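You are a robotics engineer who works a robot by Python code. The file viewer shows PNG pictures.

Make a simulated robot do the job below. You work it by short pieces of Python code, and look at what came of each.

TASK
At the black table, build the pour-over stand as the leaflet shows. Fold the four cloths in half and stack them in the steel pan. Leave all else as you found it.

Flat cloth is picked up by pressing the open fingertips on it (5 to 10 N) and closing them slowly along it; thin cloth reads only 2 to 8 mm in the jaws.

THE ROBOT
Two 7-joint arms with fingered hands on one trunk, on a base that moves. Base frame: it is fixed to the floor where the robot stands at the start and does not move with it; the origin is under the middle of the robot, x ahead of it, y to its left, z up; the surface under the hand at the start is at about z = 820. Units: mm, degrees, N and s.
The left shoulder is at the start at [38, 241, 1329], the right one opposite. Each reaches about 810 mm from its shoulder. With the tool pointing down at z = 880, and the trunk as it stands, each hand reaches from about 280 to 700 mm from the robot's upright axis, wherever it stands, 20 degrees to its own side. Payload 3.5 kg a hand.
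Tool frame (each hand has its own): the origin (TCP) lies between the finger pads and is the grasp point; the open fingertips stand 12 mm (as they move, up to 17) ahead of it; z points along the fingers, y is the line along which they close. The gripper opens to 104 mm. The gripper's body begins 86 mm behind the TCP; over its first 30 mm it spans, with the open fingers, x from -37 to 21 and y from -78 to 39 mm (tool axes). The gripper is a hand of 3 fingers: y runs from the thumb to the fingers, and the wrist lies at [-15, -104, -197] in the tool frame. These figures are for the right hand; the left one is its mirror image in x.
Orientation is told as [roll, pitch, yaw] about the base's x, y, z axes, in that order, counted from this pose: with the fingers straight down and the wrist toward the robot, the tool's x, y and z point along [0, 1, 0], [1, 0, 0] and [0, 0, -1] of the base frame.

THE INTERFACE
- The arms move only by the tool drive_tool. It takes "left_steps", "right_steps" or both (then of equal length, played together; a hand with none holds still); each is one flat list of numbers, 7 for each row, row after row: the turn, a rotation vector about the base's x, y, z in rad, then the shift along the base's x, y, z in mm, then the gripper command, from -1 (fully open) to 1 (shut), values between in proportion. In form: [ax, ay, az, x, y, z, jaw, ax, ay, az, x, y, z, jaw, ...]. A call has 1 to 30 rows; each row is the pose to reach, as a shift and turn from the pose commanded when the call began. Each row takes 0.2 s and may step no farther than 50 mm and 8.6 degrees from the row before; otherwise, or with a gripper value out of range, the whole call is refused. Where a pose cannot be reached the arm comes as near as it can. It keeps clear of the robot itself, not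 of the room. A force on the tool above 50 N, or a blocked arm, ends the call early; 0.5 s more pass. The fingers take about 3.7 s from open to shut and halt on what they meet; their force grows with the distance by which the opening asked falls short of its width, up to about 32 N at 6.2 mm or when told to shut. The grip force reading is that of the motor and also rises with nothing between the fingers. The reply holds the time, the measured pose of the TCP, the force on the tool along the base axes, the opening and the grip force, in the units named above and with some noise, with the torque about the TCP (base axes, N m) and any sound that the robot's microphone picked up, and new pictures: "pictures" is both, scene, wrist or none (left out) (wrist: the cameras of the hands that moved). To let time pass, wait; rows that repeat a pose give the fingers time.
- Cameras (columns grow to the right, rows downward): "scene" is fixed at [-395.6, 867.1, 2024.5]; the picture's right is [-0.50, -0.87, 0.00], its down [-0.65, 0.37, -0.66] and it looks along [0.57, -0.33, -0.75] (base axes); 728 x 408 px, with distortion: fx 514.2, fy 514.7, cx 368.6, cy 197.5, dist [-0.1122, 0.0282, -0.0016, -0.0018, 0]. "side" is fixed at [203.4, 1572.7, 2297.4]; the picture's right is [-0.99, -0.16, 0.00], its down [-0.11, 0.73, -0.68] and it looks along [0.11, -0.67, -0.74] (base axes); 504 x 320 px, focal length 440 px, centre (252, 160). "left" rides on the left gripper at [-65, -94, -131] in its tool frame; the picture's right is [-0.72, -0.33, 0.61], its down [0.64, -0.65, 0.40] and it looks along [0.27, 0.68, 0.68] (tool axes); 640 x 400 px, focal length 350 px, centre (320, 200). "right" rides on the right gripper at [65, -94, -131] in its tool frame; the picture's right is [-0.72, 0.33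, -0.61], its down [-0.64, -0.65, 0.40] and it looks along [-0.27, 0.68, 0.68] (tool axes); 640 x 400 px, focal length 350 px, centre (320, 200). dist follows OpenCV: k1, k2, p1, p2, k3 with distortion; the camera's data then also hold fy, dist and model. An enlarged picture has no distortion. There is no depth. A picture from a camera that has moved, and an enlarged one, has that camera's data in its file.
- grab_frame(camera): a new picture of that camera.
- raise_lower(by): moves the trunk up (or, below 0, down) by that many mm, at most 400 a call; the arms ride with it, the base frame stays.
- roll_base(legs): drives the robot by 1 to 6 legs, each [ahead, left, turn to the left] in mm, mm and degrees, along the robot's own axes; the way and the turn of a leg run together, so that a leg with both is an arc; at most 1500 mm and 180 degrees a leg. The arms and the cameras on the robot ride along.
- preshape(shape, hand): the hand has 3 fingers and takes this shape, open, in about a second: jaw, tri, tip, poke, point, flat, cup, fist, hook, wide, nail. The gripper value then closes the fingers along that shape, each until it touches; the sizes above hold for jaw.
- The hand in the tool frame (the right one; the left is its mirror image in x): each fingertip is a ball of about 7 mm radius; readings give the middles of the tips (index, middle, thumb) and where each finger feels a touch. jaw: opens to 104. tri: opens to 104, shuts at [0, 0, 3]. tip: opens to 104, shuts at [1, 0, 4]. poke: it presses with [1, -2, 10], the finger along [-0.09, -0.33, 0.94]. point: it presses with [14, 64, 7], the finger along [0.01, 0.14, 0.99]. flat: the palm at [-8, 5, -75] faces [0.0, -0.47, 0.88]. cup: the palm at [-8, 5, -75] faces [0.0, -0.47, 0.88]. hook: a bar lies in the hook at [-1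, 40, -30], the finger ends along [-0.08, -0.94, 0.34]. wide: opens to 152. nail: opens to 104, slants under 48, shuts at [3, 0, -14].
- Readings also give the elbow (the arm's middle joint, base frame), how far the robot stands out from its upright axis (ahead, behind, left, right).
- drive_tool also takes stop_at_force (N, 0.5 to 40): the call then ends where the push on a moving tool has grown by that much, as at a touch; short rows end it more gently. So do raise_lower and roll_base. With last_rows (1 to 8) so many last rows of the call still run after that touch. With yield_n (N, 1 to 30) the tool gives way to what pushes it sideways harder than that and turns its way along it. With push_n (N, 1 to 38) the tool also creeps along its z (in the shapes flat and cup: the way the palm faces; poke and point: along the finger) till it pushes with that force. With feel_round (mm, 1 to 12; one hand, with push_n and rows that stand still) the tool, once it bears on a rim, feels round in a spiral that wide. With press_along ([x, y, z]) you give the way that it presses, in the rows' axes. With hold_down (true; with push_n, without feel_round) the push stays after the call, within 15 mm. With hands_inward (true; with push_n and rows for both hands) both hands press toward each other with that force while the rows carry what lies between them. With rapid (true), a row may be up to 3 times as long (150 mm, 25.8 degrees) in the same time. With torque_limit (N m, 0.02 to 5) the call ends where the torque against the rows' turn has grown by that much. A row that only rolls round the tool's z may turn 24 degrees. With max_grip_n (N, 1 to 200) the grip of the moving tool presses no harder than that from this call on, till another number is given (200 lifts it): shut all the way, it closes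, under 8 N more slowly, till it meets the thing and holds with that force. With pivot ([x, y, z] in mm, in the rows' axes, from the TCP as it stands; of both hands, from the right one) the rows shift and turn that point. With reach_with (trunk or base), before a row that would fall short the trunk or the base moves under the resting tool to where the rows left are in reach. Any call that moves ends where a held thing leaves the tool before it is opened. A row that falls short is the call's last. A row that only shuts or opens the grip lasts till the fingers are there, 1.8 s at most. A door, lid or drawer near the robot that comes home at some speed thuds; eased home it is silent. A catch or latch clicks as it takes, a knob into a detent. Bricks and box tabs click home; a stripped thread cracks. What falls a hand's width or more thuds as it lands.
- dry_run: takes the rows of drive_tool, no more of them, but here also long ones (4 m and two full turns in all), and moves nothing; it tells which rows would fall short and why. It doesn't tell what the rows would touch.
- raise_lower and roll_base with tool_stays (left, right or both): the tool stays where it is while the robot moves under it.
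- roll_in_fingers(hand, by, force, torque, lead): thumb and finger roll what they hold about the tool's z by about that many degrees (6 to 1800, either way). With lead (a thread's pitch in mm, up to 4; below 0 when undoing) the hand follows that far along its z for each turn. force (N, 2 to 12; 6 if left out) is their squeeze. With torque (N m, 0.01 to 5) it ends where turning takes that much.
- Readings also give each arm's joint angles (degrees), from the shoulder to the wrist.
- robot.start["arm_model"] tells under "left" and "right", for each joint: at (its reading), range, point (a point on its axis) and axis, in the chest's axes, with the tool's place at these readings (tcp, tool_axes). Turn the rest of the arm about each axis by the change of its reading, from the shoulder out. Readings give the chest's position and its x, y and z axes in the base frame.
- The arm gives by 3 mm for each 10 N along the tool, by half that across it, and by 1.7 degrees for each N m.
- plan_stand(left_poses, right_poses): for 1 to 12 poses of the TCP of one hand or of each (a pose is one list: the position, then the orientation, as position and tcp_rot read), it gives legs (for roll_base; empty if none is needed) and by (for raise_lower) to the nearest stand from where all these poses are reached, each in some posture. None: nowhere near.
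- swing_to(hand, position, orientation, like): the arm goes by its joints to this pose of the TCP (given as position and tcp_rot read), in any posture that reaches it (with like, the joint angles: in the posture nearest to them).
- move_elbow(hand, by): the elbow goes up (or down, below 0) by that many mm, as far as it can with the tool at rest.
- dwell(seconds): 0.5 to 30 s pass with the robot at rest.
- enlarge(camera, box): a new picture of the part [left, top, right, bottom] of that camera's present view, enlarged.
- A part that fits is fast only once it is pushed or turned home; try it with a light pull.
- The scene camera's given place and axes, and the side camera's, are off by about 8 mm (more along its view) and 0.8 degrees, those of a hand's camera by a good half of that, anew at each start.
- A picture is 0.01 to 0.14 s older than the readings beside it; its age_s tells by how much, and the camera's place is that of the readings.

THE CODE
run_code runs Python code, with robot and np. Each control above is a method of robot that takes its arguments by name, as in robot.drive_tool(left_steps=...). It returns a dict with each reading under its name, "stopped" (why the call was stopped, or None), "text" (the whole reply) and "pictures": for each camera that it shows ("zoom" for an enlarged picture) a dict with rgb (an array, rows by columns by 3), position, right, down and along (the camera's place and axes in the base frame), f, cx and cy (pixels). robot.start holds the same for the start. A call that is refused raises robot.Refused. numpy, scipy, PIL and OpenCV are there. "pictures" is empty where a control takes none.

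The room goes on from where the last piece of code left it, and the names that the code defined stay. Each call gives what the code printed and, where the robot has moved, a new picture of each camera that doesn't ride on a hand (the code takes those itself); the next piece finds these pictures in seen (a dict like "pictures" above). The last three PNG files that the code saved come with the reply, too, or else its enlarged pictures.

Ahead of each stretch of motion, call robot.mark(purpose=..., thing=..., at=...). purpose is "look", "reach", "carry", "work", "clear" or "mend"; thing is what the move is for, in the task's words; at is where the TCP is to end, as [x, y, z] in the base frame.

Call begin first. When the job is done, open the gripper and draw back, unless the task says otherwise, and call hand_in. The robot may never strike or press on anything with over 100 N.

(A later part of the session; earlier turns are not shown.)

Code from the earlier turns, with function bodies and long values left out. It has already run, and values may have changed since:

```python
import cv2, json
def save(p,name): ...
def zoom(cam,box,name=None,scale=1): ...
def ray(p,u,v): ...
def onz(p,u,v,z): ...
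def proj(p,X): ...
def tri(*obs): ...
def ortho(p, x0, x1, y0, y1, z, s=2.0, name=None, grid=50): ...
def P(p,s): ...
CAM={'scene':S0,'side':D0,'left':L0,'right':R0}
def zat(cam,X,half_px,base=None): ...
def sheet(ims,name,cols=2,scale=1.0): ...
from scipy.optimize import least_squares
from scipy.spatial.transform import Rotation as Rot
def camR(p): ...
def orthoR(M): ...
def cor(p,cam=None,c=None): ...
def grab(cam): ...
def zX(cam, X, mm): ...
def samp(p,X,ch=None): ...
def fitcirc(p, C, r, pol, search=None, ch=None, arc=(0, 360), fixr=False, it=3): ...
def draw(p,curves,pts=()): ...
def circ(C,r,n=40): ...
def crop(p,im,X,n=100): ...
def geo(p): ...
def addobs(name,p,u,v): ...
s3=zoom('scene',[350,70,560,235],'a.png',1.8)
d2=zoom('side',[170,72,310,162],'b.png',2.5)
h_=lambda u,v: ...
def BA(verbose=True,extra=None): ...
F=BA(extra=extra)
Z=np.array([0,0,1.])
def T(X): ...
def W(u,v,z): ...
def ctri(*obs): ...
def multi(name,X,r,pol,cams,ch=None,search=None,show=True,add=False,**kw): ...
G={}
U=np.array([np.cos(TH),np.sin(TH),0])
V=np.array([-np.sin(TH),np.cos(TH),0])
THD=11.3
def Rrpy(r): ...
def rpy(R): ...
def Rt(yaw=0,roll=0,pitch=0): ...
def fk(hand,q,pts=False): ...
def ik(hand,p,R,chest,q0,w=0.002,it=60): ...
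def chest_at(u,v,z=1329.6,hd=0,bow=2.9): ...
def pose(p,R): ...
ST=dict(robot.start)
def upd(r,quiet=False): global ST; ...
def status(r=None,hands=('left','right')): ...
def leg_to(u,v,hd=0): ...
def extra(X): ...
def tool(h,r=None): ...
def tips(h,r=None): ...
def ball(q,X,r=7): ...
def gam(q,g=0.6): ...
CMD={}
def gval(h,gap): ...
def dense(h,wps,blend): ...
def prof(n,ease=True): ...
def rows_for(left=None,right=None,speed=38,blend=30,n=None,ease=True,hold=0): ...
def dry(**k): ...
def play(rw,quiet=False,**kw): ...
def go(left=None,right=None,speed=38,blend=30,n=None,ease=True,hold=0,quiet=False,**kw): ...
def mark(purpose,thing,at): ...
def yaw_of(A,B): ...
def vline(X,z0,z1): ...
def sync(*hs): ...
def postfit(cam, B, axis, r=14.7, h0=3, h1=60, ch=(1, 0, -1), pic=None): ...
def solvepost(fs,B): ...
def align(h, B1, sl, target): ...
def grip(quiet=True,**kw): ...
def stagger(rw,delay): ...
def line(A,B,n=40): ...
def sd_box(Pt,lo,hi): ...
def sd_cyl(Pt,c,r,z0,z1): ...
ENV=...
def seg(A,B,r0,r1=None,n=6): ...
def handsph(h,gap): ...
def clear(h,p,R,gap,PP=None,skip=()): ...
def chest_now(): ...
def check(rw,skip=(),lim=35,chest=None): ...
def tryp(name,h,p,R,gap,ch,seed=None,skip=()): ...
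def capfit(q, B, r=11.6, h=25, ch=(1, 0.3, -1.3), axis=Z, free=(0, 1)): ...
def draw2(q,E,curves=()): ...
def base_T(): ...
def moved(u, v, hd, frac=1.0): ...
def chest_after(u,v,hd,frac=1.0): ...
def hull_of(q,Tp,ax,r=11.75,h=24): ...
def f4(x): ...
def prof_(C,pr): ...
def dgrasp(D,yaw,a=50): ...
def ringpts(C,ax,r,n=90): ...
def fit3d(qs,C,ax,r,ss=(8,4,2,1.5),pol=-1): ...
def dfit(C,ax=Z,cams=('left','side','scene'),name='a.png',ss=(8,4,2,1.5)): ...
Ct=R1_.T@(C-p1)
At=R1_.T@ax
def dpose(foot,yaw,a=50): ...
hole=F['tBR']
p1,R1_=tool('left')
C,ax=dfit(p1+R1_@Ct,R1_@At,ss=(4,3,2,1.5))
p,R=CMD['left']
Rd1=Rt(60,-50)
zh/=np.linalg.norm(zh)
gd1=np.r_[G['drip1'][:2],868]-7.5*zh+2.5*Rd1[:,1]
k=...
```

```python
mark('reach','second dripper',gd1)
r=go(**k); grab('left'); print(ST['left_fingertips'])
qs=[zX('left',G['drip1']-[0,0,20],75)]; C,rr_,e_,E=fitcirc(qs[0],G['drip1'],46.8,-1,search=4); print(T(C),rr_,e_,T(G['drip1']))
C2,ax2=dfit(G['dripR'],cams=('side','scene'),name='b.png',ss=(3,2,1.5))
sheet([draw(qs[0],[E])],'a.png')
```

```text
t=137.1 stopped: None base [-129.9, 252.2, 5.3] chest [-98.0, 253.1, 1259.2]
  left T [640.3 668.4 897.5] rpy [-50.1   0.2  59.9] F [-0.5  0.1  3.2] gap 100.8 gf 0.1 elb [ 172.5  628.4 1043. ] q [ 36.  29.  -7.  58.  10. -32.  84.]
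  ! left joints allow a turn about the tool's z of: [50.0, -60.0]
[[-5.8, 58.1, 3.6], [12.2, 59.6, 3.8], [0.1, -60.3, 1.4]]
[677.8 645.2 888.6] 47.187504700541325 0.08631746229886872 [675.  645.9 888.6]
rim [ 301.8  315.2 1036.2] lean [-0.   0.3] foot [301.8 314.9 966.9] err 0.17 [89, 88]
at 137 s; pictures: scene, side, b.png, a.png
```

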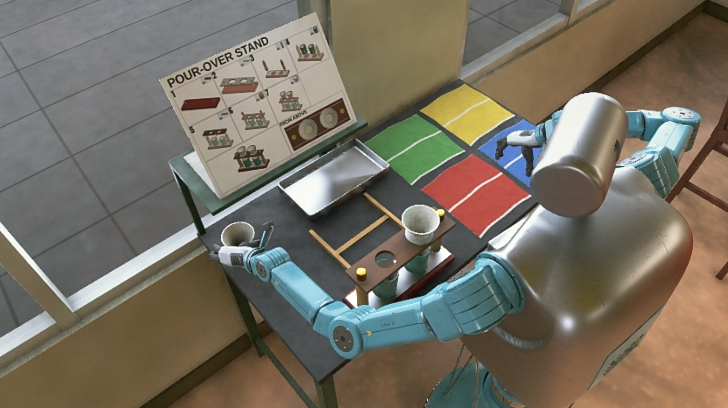

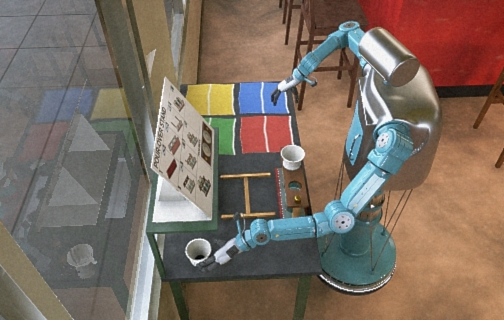

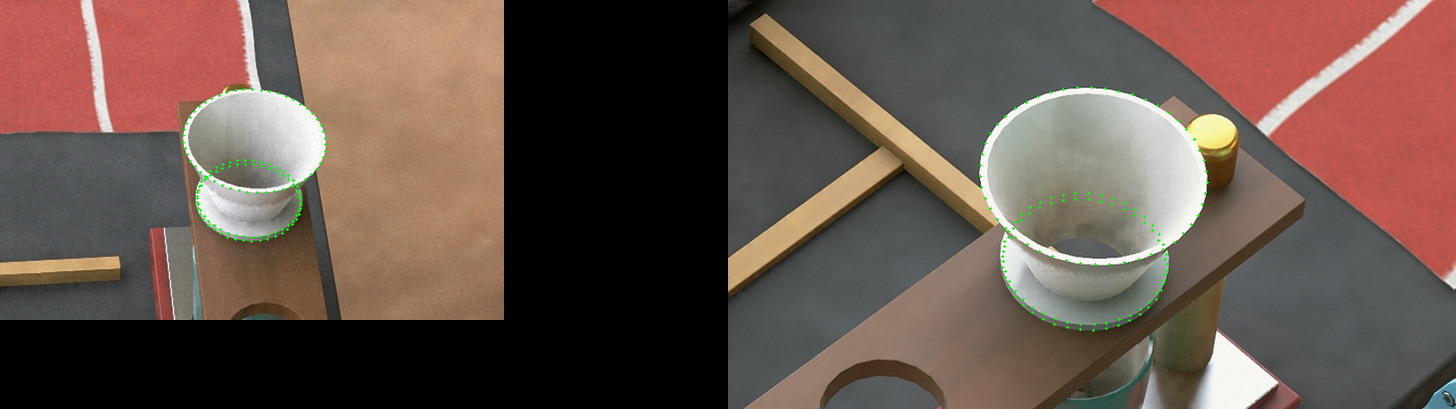

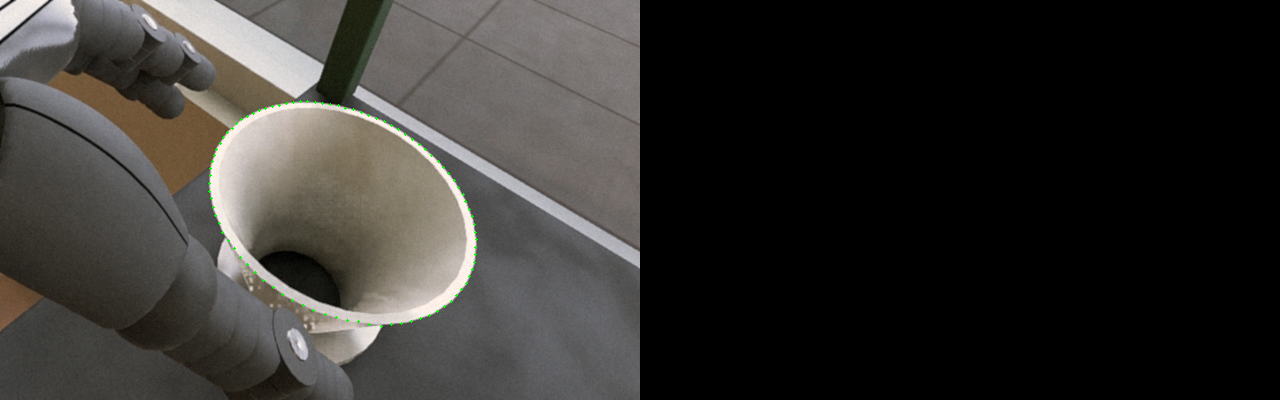

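```python
gd1=gd1+1.2*U
r=go(left=[(gd1,None,None)],speed=14,stop_at_force=5)
if not r['stopped']:
    grip(left=0,max_grip_n=12)
    if ST['left_finger_force']<10: grip(left=0)
grab('left'); print(ST['left_fingertips'])
C,ax=dfit(G['drip1']+[1.5,0,1]); p0,R0_=tool('left'); Ct=R0_.T@(C-p0); At=R0_.T@ax; print(Ct,np.round(At,3).tolist())
```

```text
t=139.4 stopped: None base [-129.9, 252.3, 5.3] chest [-98.0, 253.2, 1259.2]
  left T [670.9 651.3 868. ] rpy [-50.2   0.2  59.9] F [-0.2  0.   3.3] gap 100.8 gf 0.1 elb [ 216.6  594.1 1068. ] q [ 47.  23.  -9.  35.   7. -20.  82.]
  ! left joints allow a turn about the tool's z of: [20.0, -30.0]
grip {'left': (66.2, 12.4, [[-8.3, 39.1, -3.3], [8.0, 30.5, 3.3], [-1.9, -38.6, -4.6]])} t 141.5
[[-4.8, 41.1, 4.1], [11.4, 34.9, 3.6], [0.0, -43.1, 2.6]]
rim [675.1 646.2 888.9] lean [-0.3 -0.1] foot [675.6 646.4 819.5] err 0.19 [29, 64, 63]
[-20.2  -2.4  -8.3] [-0.766, -0.01, -0.643]
at 142 s; pictures: scene, side, a.png
```

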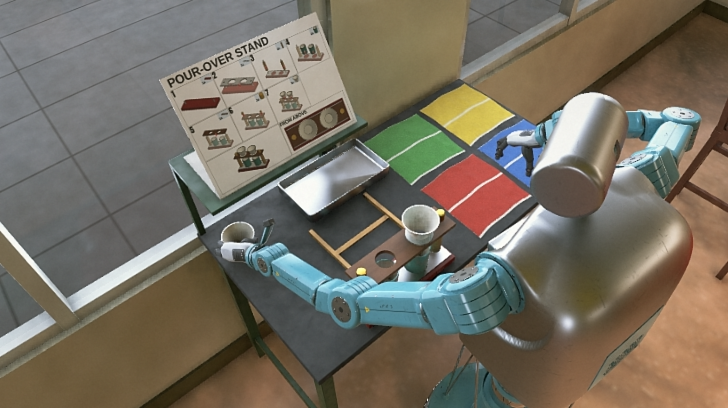

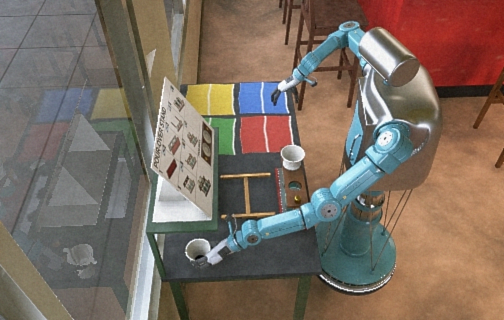

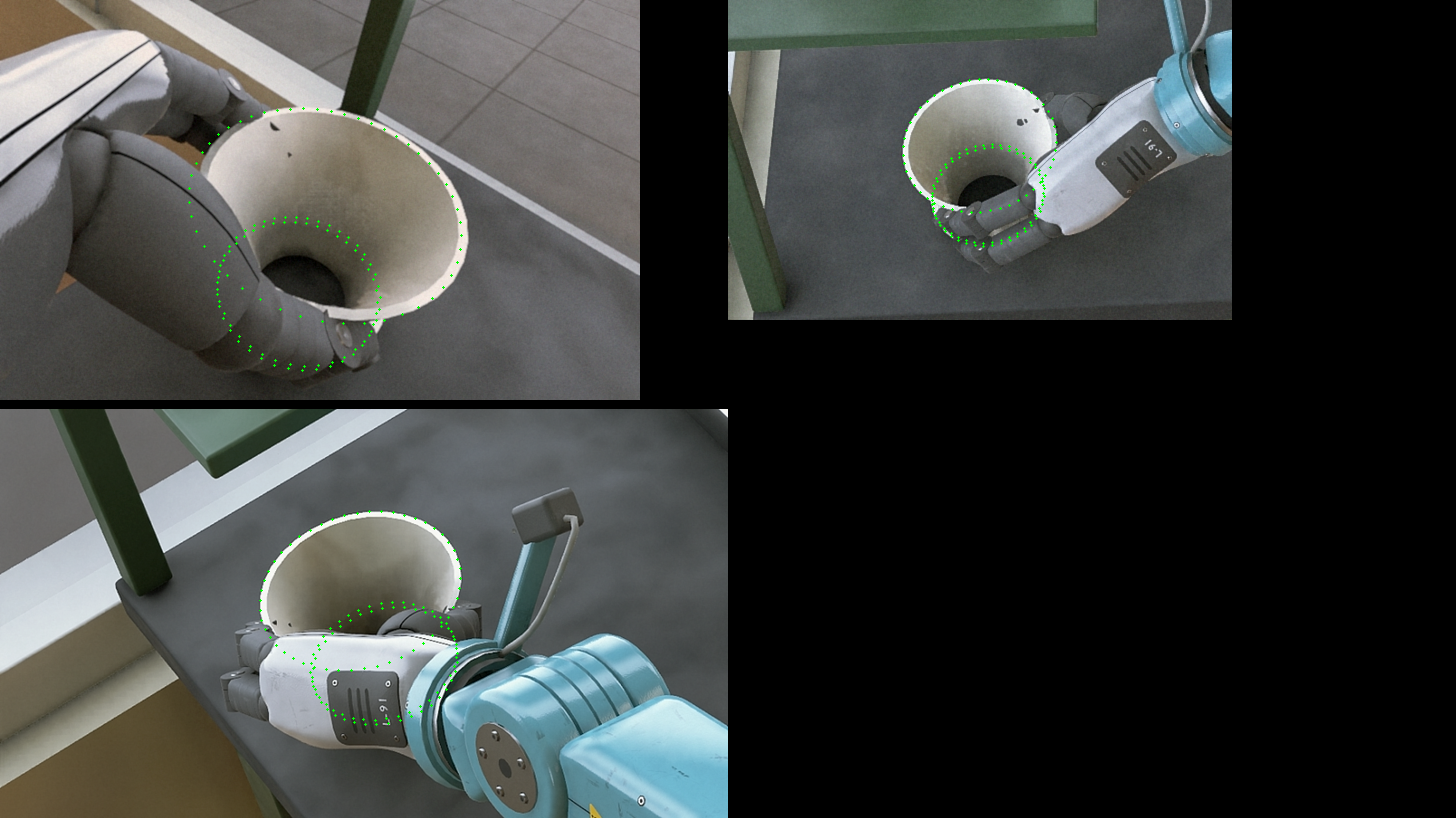

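```python
Ft=Ct-69.4*At; hole=F['tBL']; print(T(hole)); ENV.pop('drip1')
k=dict(left=[(CMD['left'][0]+[0,0,35]-8*U,None,None),dpose(W(540,600,905),45),dpose(W(420,510,1010),10),dpose(W(335,440,1012),-10),dpose(hole+[0,0,22],-14),dpose(hole+[0,0,7],-14)],speed=30,blend=35)
check(rows_for(**k)); rr=dry(**k)
if 'every row' in rr['text']:
    mark('carry','second dripper',dpose(hole-[0,0,9],-14)[0])
    r=go(**k); grab('left')
    p1,R1_=tool('left'); C,ax=dfit(p1+R1_@Ct,R1_@At,ss=(5,3,2,1.5)); print(R1_.T@(C-p1),np.round(R1_.T@ax,3).tolist(),'hole',T(hole))
```

```text
[301.6 431.8 976. ]
check left 20 rows, ik err 0 {} elbow [  18.4  784.2 1141.9] q [-13.  68.   5. 131.  90. -39.  34.]
dry: 20 rows; every row is in reach
left fingertips at the last pose, as now bent (base frame): [[254.0, 480.0, 1033.0], [249.0, 491.0, 1020.0], [171.0, 489.0, 1030.0]]
t=146.0 stopped: None base [-129.9, 252.3, 5.3] chest [-98.0, 253.2, 1259.0]
  left T [ 305.3  436.9 1031.5] rpy [-49.8   0.7 -13.9] F [ 1.7  4.  -0.8] gap 66.2 gf 11.8 elb [  21.8  788.  1153. ] q [-14.  70.   4. 131.  90. -36.  35.]
  ! left_touch: [[-6.9, 38.8, -2.9], [7.5, 29.4, 3.9], [-2.1, -38.8, -4.4]] | left joints allow a turn about the tool's z of: [200.0, -140.0]
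rim [ 301.5  429.5 1052.3] lean [-0.3 -1.2] foot [301.9 431.  982.9] err 0.23 [44, 56, 64]
[-21.1  -2.2  -7.2] [-0.778, -0.012, -0.628] hole [301.6 431.8 976. ]
at 146 s; pictures: scene, side, a.png
```

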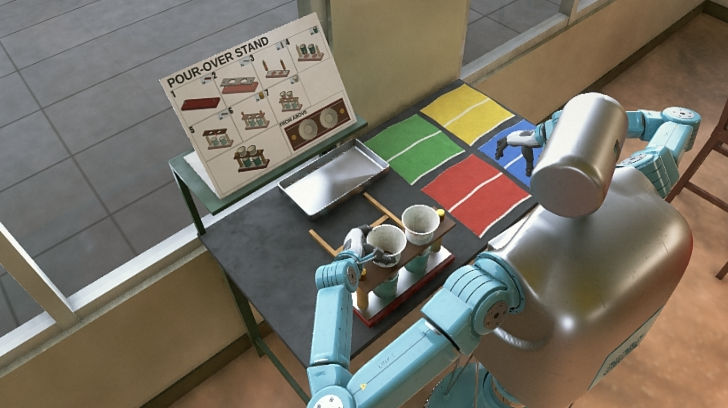

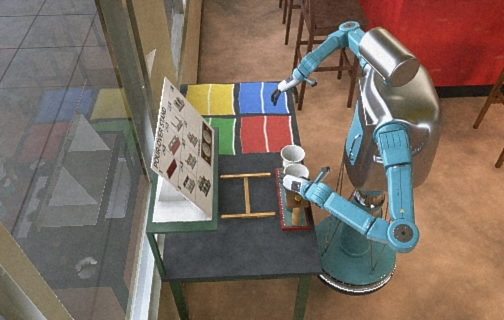

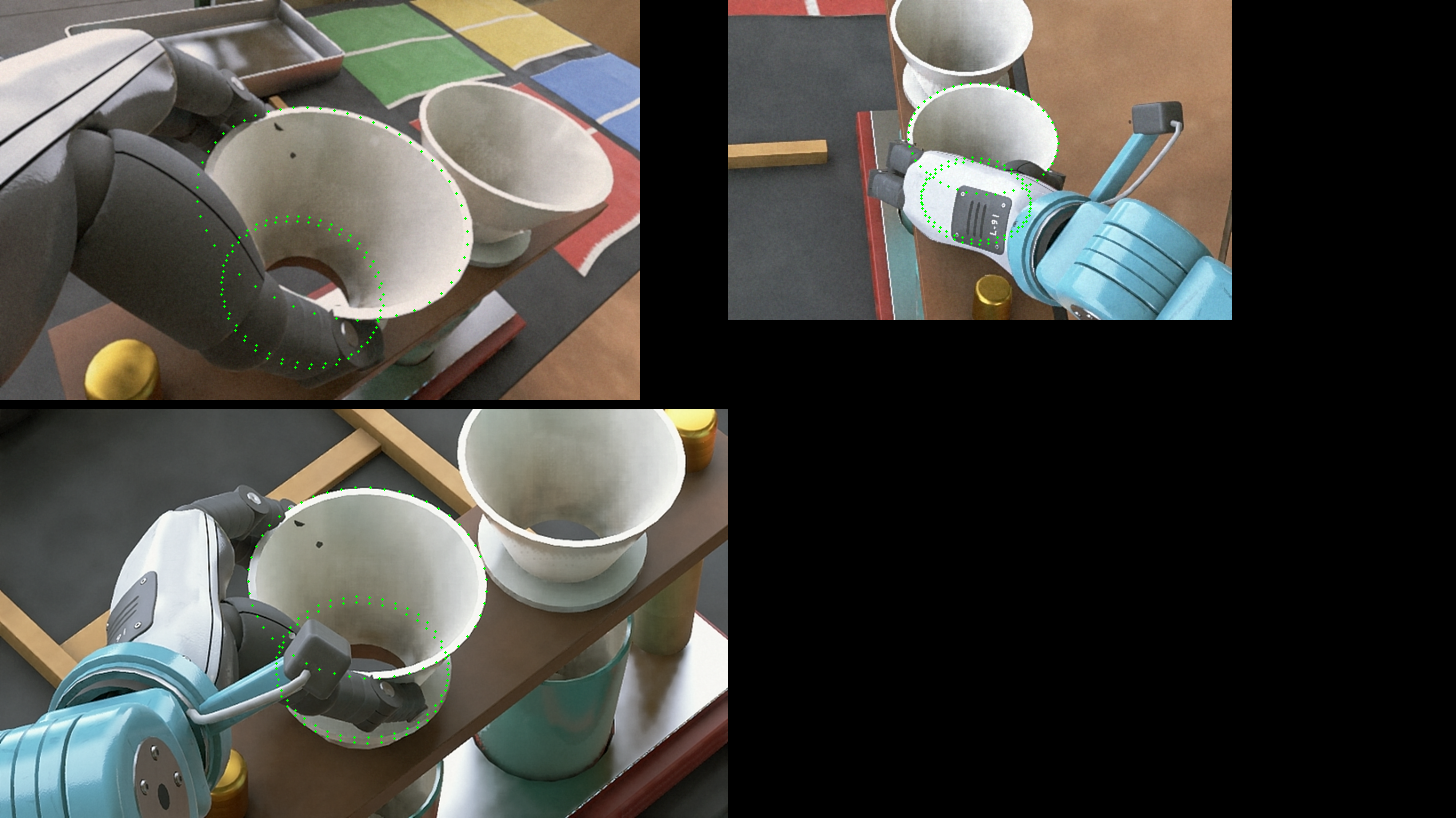

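```python
p1,R1_=tool('left'); Ct=R1_.T@(C-p1); At=R1_.T@ax; Ft=Ct-69.4*At
pn,Rn=align('left',C-69.4*ax,ax[:2]/ax[2]*0.7,hole+[0,0,3])
r=go(left=[(pn,Rn,None),(pn-[0,0,13],None,None)],speed=5,blend=1,stop_at_force=4); grab('left')
p1,R1_=tool('left'); C,ax=dfit(p1+R1_@Ct,R1_@At,ss=(4,3,2,1.5))
if C[2]<1038:
    G['dripL']=C.copy(); p,R=CMD['left']
    mark('clear','second dripper',p-70*R[:,2]); grip(left=104)
```

```text
t=147.2 stopped: None base [-129.9, 252.3, 5.3] chest [-98.0, 253.3, 1259.0]
  left T [ 305.5  438.3 1015.7] rpy [-50.8   0.5 -14. ] F [1.6 3.9 0. ] gap 65.9 gf 12.3 elb [  16.9  783.9 1142. ] q [-14.  68.   2. 129.  92. -36.  30.]
  ! left_touch: [[-6.7, 37.7, -3.3], [7.5, 30.2, 4.5], [-2.3, -38.5, -4.8]] | left joints allow a turn about the tool's z of: [200.0, -140.0]
rim [ 301.6  431.5 1036.6] lean [-0.4  0.2] foot [302.  431.3 967.2] err 0.23 [42, 61, 65]
grip {'left': (98.6, 0.1, None)} t 149.0
at 149 s; pictures: scene, side, a.png
```

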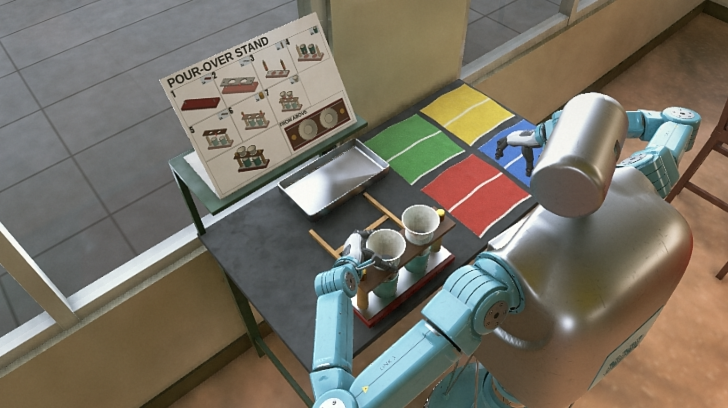

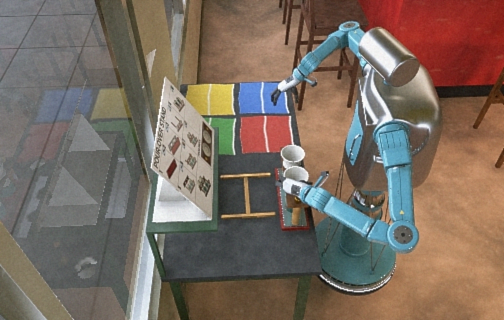

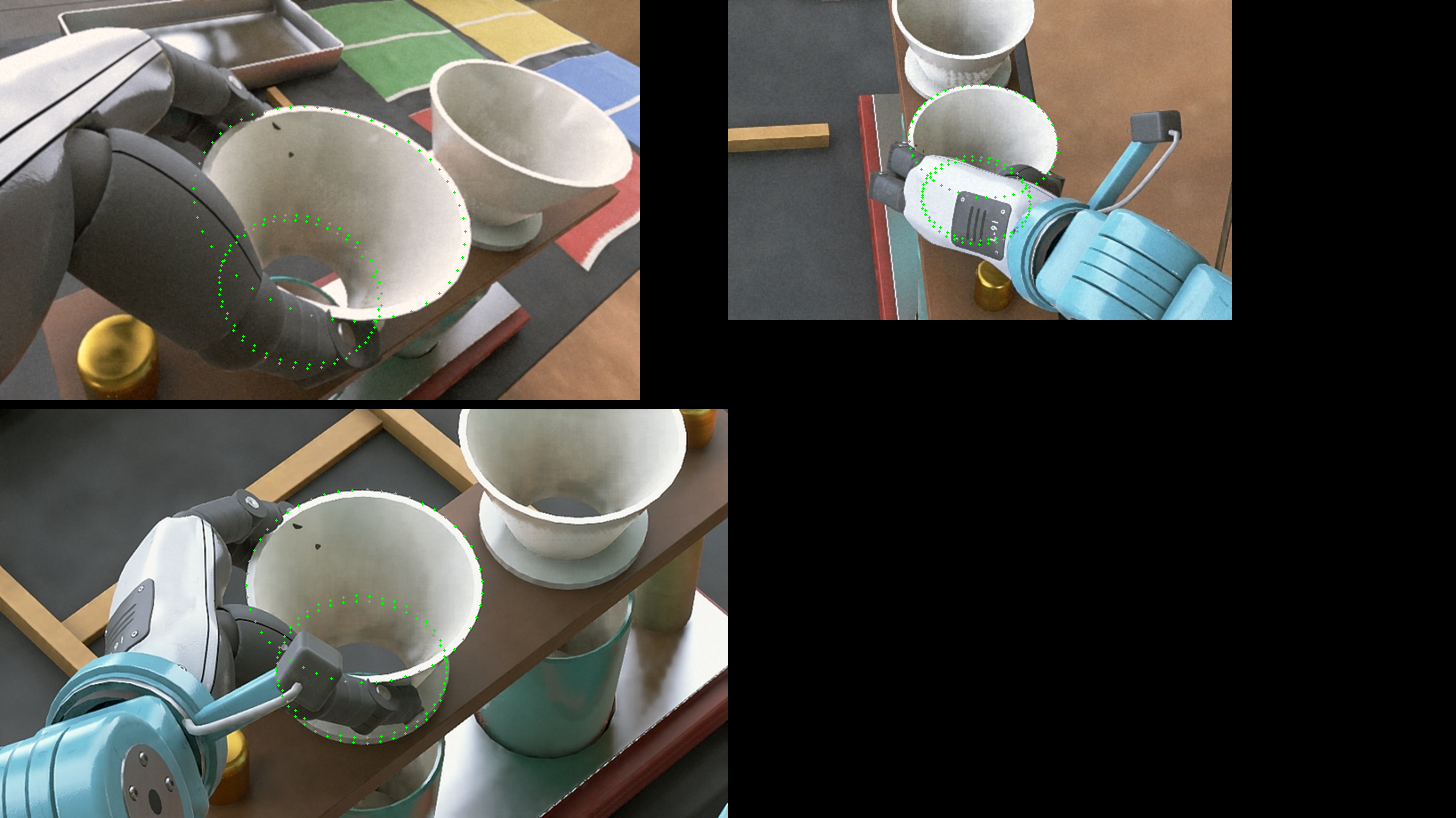

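```python
def orthoT(q,u0,u1,v0,v1,z,s=2.0,grid=50,g=1.0):
    us=u1-np.arange(int((u1-u0)*s))/s; vs=v1-np.arange(int((v1-v0)*s))/s
    A,B_=np.meshgrid(us,vs,indexing='ij'); X=A[...,None]*U+B_[...,None]*V+z*Z
    uv=proj(q,X).astype(np.float32); uv[((X-q['position'])@q['along'])<=0]=-10
    im=cv2.remap(gam(q,g),uv[...,0],uv[...,1],cv2.INTER_CUBIC)
    if grid:
        for u in range(int(np.ceil(u0/grid))*grid,int(u1)+1,grid):
            r_=int(round((u1-u)*s)); cv2.putText(im,str(u),(2,r_+4),0,0.38,(255,0,255),1)
            for v in range(int(np.ceil(v0/grid))*grid,int(v1)+1,grid): cv2.drawMarker(im,(int(round((v1-v)*s)),r_),(255,0,255),cv2.MARKER_CROSS,5,1)
        for v in range(int(np.ceil(v0/grid))*grid,int(v1)+1,grid): cv2.putText(im,str(v),(int(round((v1-v)*s))-14,12),0,0.38,(255,0,255),1)
    return im
grab('scene');grab('side');grab('right')
s3['cam']='scene'; d2['cam']='side'
A_=orthoT(cor(geo(s3)|{'rgb':s3['rgb']}),200,850,-480,180,820.5,1.1); B_=orthoT(cor(geo(d2)|{'rgb':d2['rgb']}),200,850,-480,180,820.5,1.1)
sheet([A_,B_],'a.png')
sheet([orthoT(cor(CAM['side']),-900,900,-1600,900,0,0.3,grid=200),orthoT(cor(CAM['scene']),-900,900,-1600,900,0,0.3,grid=200)],'b.png')
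q=zoom('side',[150,0,504,225]); sheet([q],'c.png',cols=1,scale=2.2)
```

```text
at 149 s; pictures: a.png, b.png, c.png
```

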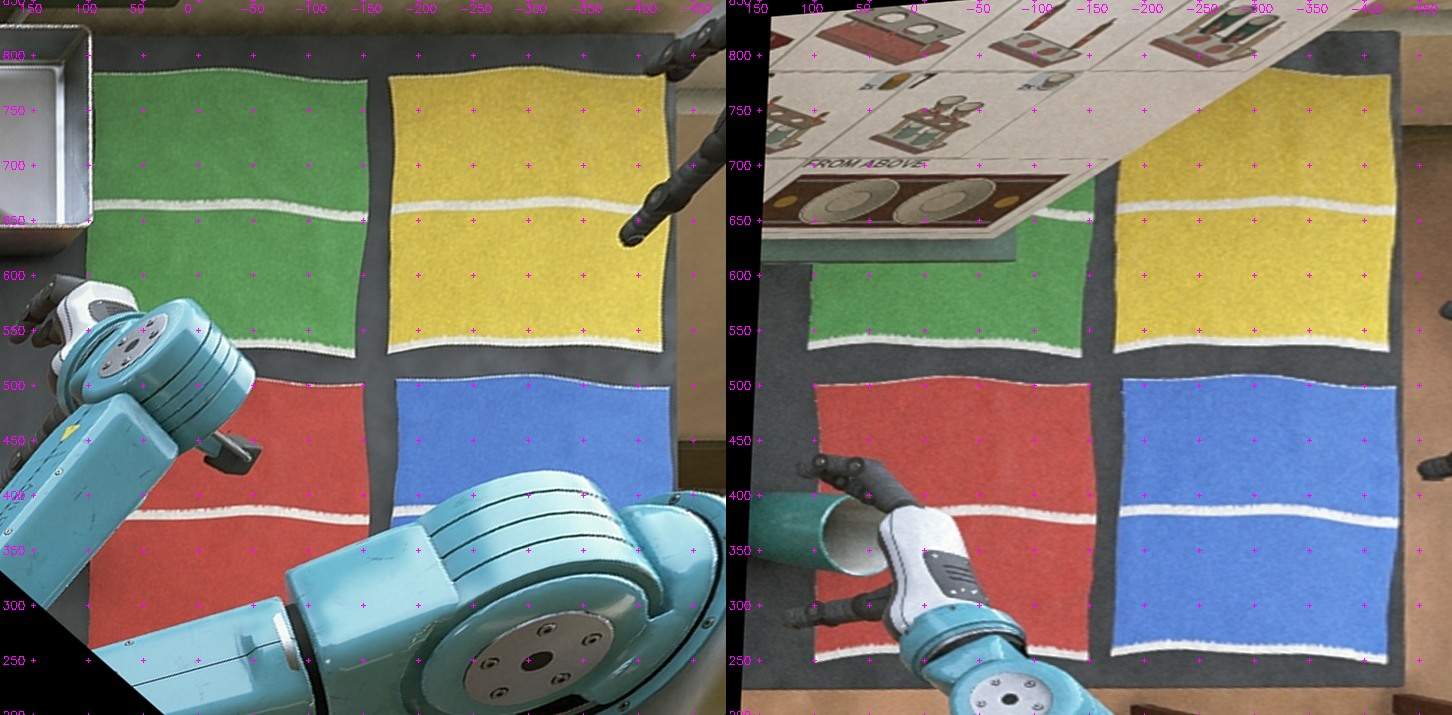

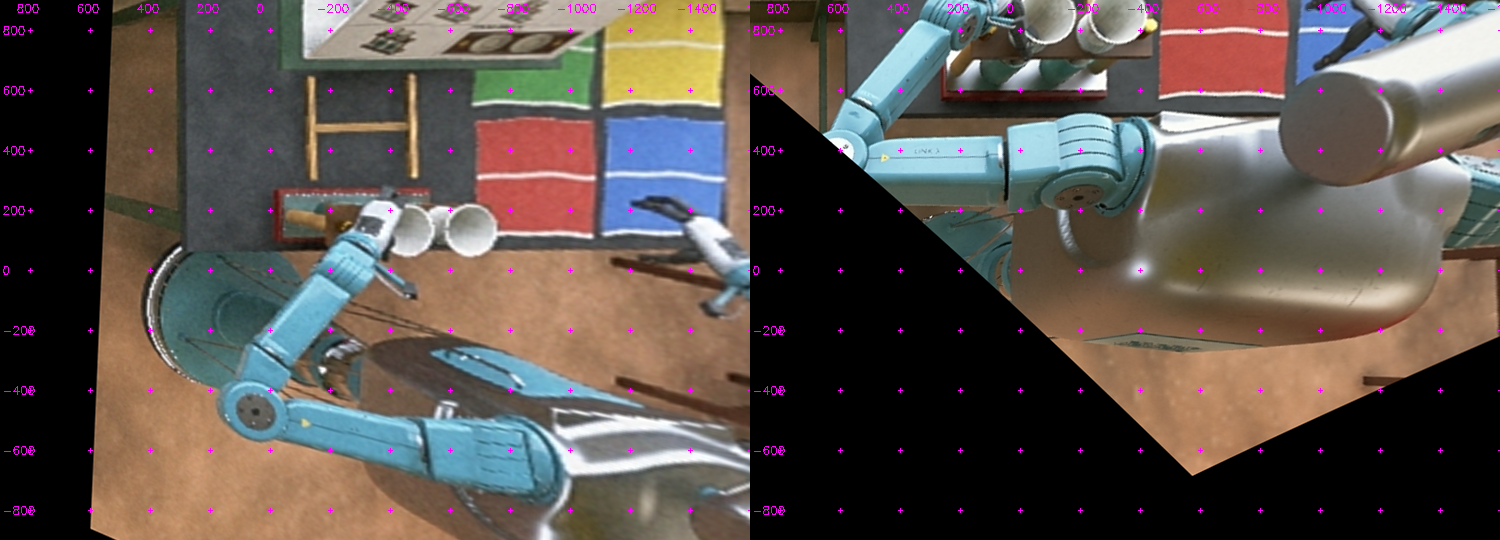

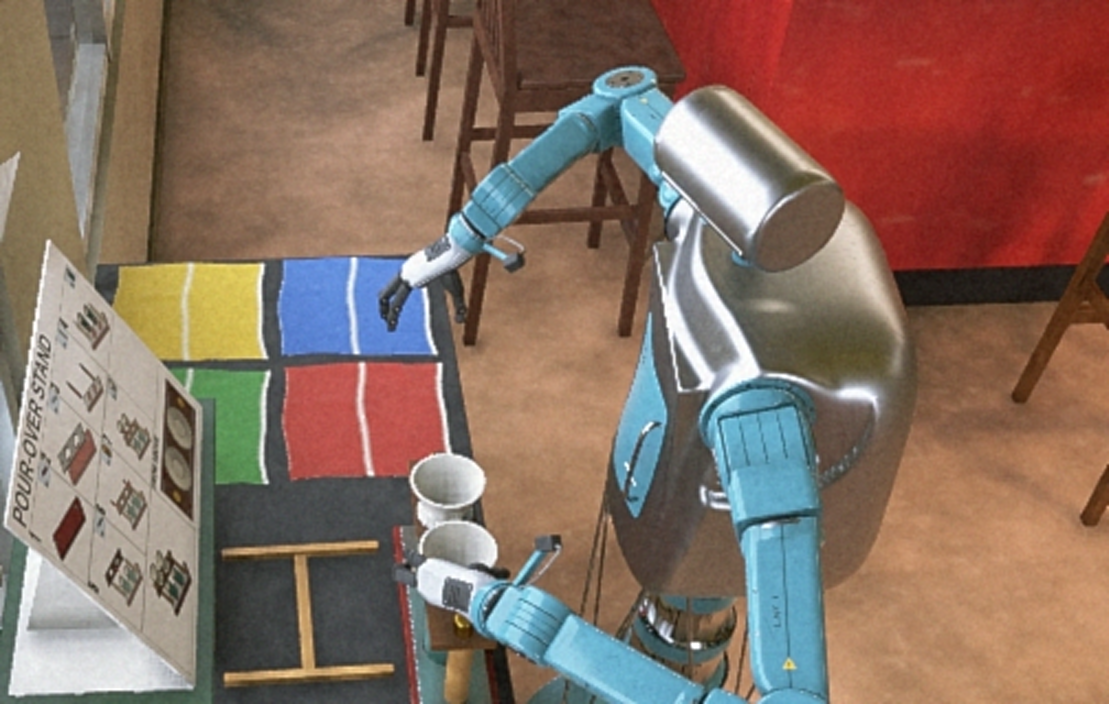

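```python
grab('right'); q=cor(CAM['right']); 
z=zX('right',W(500,0,820),110); z2_=zX('side',W(375,-25,820),130)
A_=orthoT(z2_,230,530,-180,130,820.5,2.4,grid=0); 
qp=zX('scene',W(706,280,840),150); 
def rect(u0,u1,v0,v1,z): 
    c=[W(u0,v0,z),W(u1,v0,z),W(u1,v1,z),W(u0,v1,z)]; return np.vstack([line(c[i],c[(i+1)%4],25) for i in range(4)])
ql=zX('left',W(706,280,840),150)
sheet([z,A_],'a.png'); sheet([draw(dict(x,rgb=gam(x,0.8)),[rect(619,793,122,436,859),rect(622,790,125,433,822)]) for x in (qp,ql)],'b.png')
```

```text
at 149 s; pictures: a.png, b.png
```

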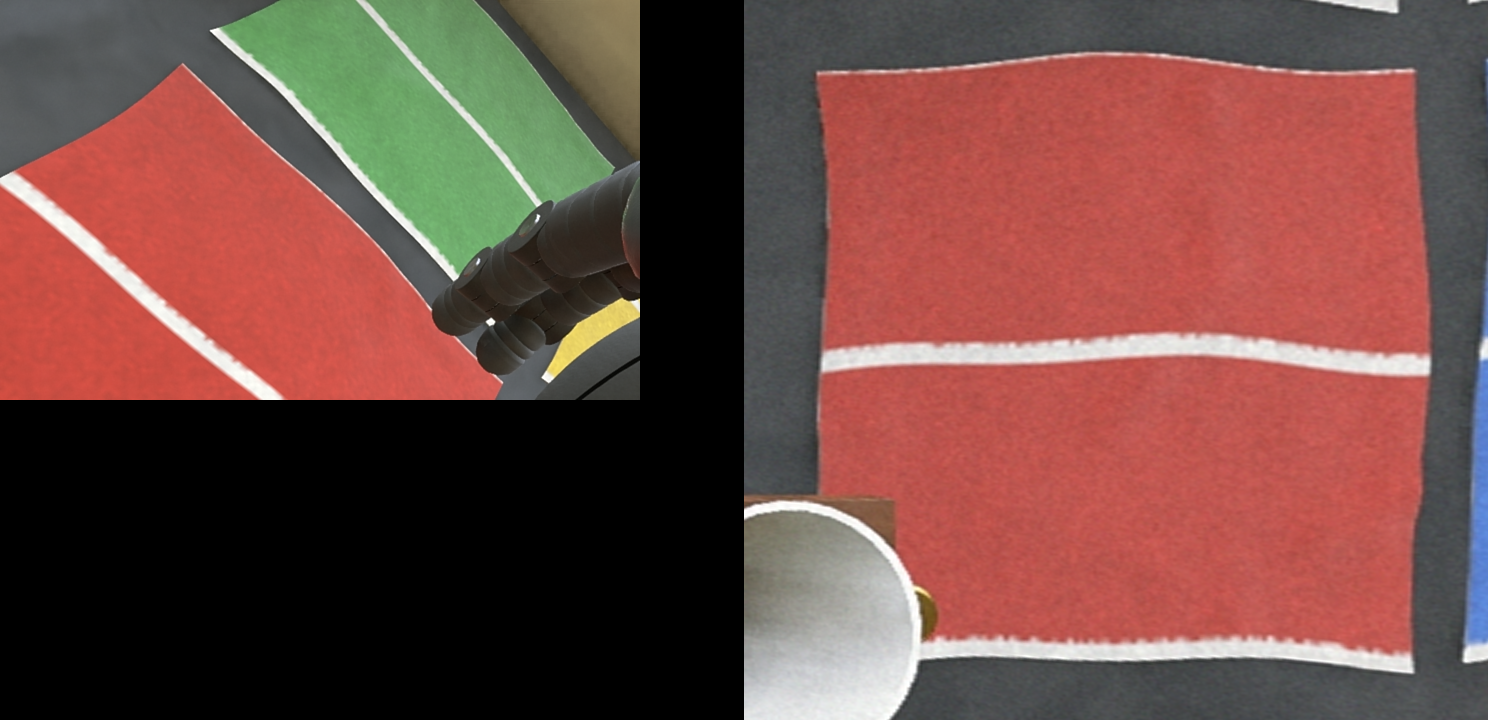

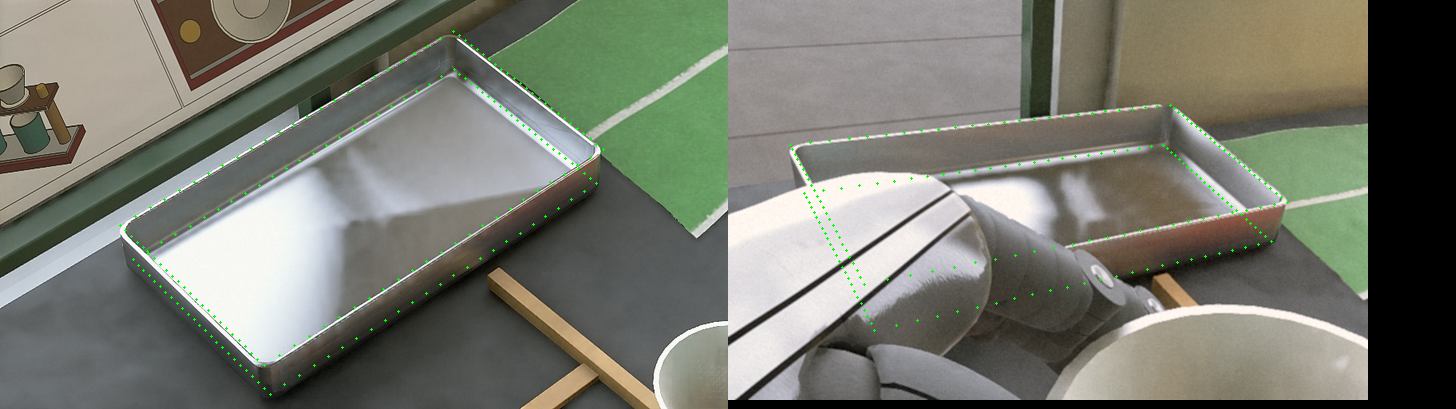

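```python
ENV['dripL']=lambda p_:sd_cyl(p_,T(G['dripL']),47,976,1037)
def chest_m(u,v,z,hd=0):
    bow=2.9+(1329.6-z)*0.0305; Rz=Rot.from_euler('z',THD+hd,degrees=True).as_matrix()
    return W(u,v,z)+Rz@[19+13.3*(1329.6-z)/70,0,0], Rz@Rot.from_euler('y',bow,degrees=True).as_matrix()
print(T(chest_now()[0]),T(chest_m(*base_T()[:2],1259,base_T()[2])[0]))
def swivel(h,p,R,ch,seeds):
    out=[]
    for s in seeds:
        q,ep,er,PP=ik(h,p,R,ch,s)
        if ep<1.5 and er<0.6:
            c_=clear(h,p,R,10,PP,skip=('pan','table','rack','wall')); out.append((np.round(T(PP[3])).tolist(),round(q[3]),{n:round(d) for n,d in c_.items() if d<45}))
        else: out.append(('x',round(ep)))
    return out
seeds=[[40,20,-10,50,5,-40,60],[55,35,-70,50,50,-40,60]]
for z in (1220,1180):
  for u0,v0 in [(10,300),(10,360),(25,330)]:
    ch=chest_m(u0,v0,z); print(z,u0,v0,'chest front',T(ch[0]+ch[1]@[150,0,-330])[[0,2]],T(ch[0]+ch[1]@[150,0,-100])[[0,2]])
    for roll in (0,-18):
        print('   L',roll,swivel('left',W(748,380,838),Rt(0,roll,-22),ch,seeds))
    print('   R',swivel('right',W(748,180,838),Rt(0,0,-22),ch,seeds))
```

```text
[ -46.6  267.5 1259. ] [ -45.7  269.5 1259. ]
1220 10 300 chest front [163.  875.6] [ 188.1 1104.3]
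   L 0 [([326.0, 485.0, 1065.0], 26, {'stand': 31, 'pins': 11, 'dripL': -24}), ([339.0, 500.0, 1085.0], 26, {'pins': 32, 'dripL': 2})]
   L -18 [([327.0, 525.0, 1058.0], 28, {'stand': 23, 'pins': 3, 'dripL': -1}), ([339.0, 538.0, 1078.0], 28, {'stand': 43, 'pins': 28, 'dripL': 22})]
   R [([319.0, 80.0, 1046.0], 36, {}), ([339.0, 55.0, 1079.0], 36, {})]
1220 10 360 chest front [163.  875.6] [ 188.1 1104.3]
   L 0 [('x', 42), ('x', 19)]
   L -18 [('x', 6), ('x', 5)]
   R [([311.0, 97.0, 1036.0], 42, {}), ([333.0, 67.0, 1078.0], 42, {})]
1220 25 330 chest front [178.  875.6] [ 203.1 1104.3]
   L 0 [([330.0, 507.0, 1052.0], 32, {'stand': 21, 'pins': -2, 'dripL': -18}), ([351.0, 528.0, 1080.0], 32, {'pins': 33, 'dripL': 20})]
   L -18 [([328.0, 548.0, 1039.0], 37, {'stand': 9, 'pins': -4, 'dripL': 18}), ([347.0, 571.0, 1067.0], 37, {'stand': 41, 'pins': 37})]
   R [([316.0, 75.0, 1022.0], 49, {}), ([345.0, 37.0, 1072.0], 49, {})]
1180 10 300 chest front [163.3 833.3] [ 193.2 1061.4]
   L 0 [([324.0, 512.0, 1004.0], 46, {'stand': -27, 'pins': -43, 'dripL': -19}), ([353.0, 547.0, 1052.0], 46, {'stand': 24, 'pins': 16, 'dripL': 20})]
   L -18 [([321.0, 550.0, 997.0], 48, {'stand': -25, 'pins': -21, 'dripL': 15}), ([345.0, 583.0, 1042.0], 48, {'stand': 27, 'pins': 26})]
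   R [([319.0, 58.0, 994.0], 52, {}), ([349.0, 18.0, 1050.0], 52, {})]
1180 10 360 chest front [163.3 833.3] [ 193.2 1061.4]
   L 0 [([332.0, 519.0, 1035.0], 30, {'stand': 4, 'pins': -17, 'dripL': -10}), ([350.0, 538.0, 1061.0], 30, {'stand': 31, 'pins': 19, 'dripL': 19})]
   L -18 [([328.0, 563.0, 1011.0], 39, {'stand': -8, 'pins': -5, 'dripL': 32}), ([350.0, 590.0, 1045.0], 39, {'stand': 34, 'pins': 38})]
   R [([311.0, 78.0, 990.0], 56, {}), ([339.0, 35.0, 1051.0], 56, {})]
1180 25 330 chest front [178.3 833.3] [ 208.2 1061.4]
   L 0 [([332.0, 529.0, 996.0], 49, {'stand': -35, 'pins': -32, 'dripL': 0}), ([366.0, 567.0, 1048.0], 49, {'stand': 30, 'pins': 27, 'dripL': 40})]
   L -18 [([327.0, 567.0, 986.0], 53, {'stand': -17, 'pins': -7, 'dripL': 34}), ([357.0, 607.0, 1034.0], 53, {'stand': 39, 'pins': 42})]
   R [([319.0, 58.0, 978.0], 61, {}), ([353.0, 10.0, 1046.0], 61, {})]
at 149 s; pictures: none, as the robot has not moved
```

```python
q=zoom('side',[150,0,504,225]); q['cam']='side'; q=cor(q); cp,cR=chest_now()
def sym(pn,pf):
    f=lambda x:np.r_[proj(q,cp+cR@[x[0],x[1],x[2]])-np.array(pn)/2.2,proj(q,cp+cR@[x[0],-x[1],x[2]])-np.array(pf)/2.2]
    s=least_squares(f,[100,80,-200]); return s.x,s.fun
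print(sym((667,410),(650,312)),sym((640,517),(613,470)),sym((680,388),(655,243)))
def cbox(x,zs=(-400,0),y=130): 
    c=[[x,y,zs[0]],[x,-y,zs[0]],[x,-y,zs[1]],[x,y,zs[1]]]; c=[cp+cR@np.array(a_) for a_ in c]; return np.vstack([line(c[i],c[(i+1)%4],20) for i in range(4)])
sheet([draw(q,[cbox(110),cbox(150)])],'a.png',cols=1,scale=2.2)
seeds=[[55,35,-70,50,50,-40,60],[70,30,-110,50,90,-40,60]]
for z in (1259,1235):
  for u0,v0 in [(35,300),(45,320)]:
    ch=chest_m(u0,v0,z); print(z,u0,v0)
    for pt in (-15,-24):
      print('   L',pt,swivel('left',W(745,385,838),Rt(0,-12,pt),ch,seeds))
      print('   R',pt,swivel('right',W(745,185,838),Rt(0,0,pt),ch,seeds))
```

```text
(array([101.1,  90.3, -71.9]), array([-0.3,  0. ,  0.3, -0.1])) (array([ 122.4,   45.8, -310.6]), array([-4.7,  0.6,  4.8, -0.6])) (array([ 97.5, 133.4,   2.8]), array([-0.,  0.,  0., -0.]))
1259 35 300
   L -15 [([353.0, 516.0, 1114.0], 22, {'shelf': 42, 'dripL': 38}), ([362.0, 512.0, 1131.0], 22, {'shelf': 39})]
   R -15 [([354.0, 78.0, 1115.0], 27, {'shelfpost': 45}), ([366.0, 84.0, 1141.0], 27, {'shelfpost': 45})]
   L -24 [([338.0, 538.0, 1086.0], 32, {'pins': 36, 'dripL': 27}), ([353.0, 540.0, 1112.0], 32, {})]
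   R -24 [([342.0, 57.0, 1093.0], 36, {}), ([363.0, 63.0, 1132.0], 36, {})]
1259 45 320
   L -15 [([360.0, 543.0, 1108.0], 30, {'shelf': 42}), ([374.0, 538.0, 1136.0], 30, {'shelf': 37})]
   R -15 [([360.0, 57.0, 1108.0], 40, {'shelfpost': 45}), ([382.0, 67.0, 1154.0], 40, {'shelfpost': 45})]
   L -24 [([345.0, 558.0, 1082.0], 37, {'pins': 41, 'dripL': 41}), ([365.0, 559.0, 1114.0], 37, {})]
   R -24 [([345.0, 44.0, 1087.0], 46, {}), ([374.0, 51.0, 1137.0], 46, {})]
1235 35 300
   L -15 [([359.0, 556.0, 1090.0], 39, {'shelf': 45}), ([377.0, 551.0, 1132.0], 39, {'shelf': 37})]
   R -15 [([361.0, 44.0, 1094.0], 41, {'shelfpost': 45}), ([382.0, 55.0, 1145.0], 41, {'shelfpost': 45})]
   L -24 [([343.0, 569.0, 1066.0], 45, {'stand': 37, 'pins': 33, 'dripL': 45}), ([366.0, 569.0, 1108.0], 45, {})]
   R -24 [([348.0, 30.0, 1074.0], 48, {}), ([376.0, 39.0, 1130.0], 48, {})]
1235 45 320
   L -15 [([367.0, 574.0, 1086.0], 43, {'shelf': 45}), ([388.0, 568.0, 1134.0], 43, {'shelf': 34})]
   R -15 [([365.0, 34.0, 1091.0], 50, {'shelfpost': 45}), ([392.0, 47.0, 1152.0], 50, {'shelfpost': 45})]
   L -24 [([351.0, 584.0, 1062.0], 48, {'stand': 42, 'pins': 44}), ([378.0, 584.0, 1110.0], 48, {})]
   R -24 [([351.0, 23.0, 1070.0], 55, {}), ([384.0, 32.0, 1134.0], 55, {})]
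at 149 s; pictures: a.png
```

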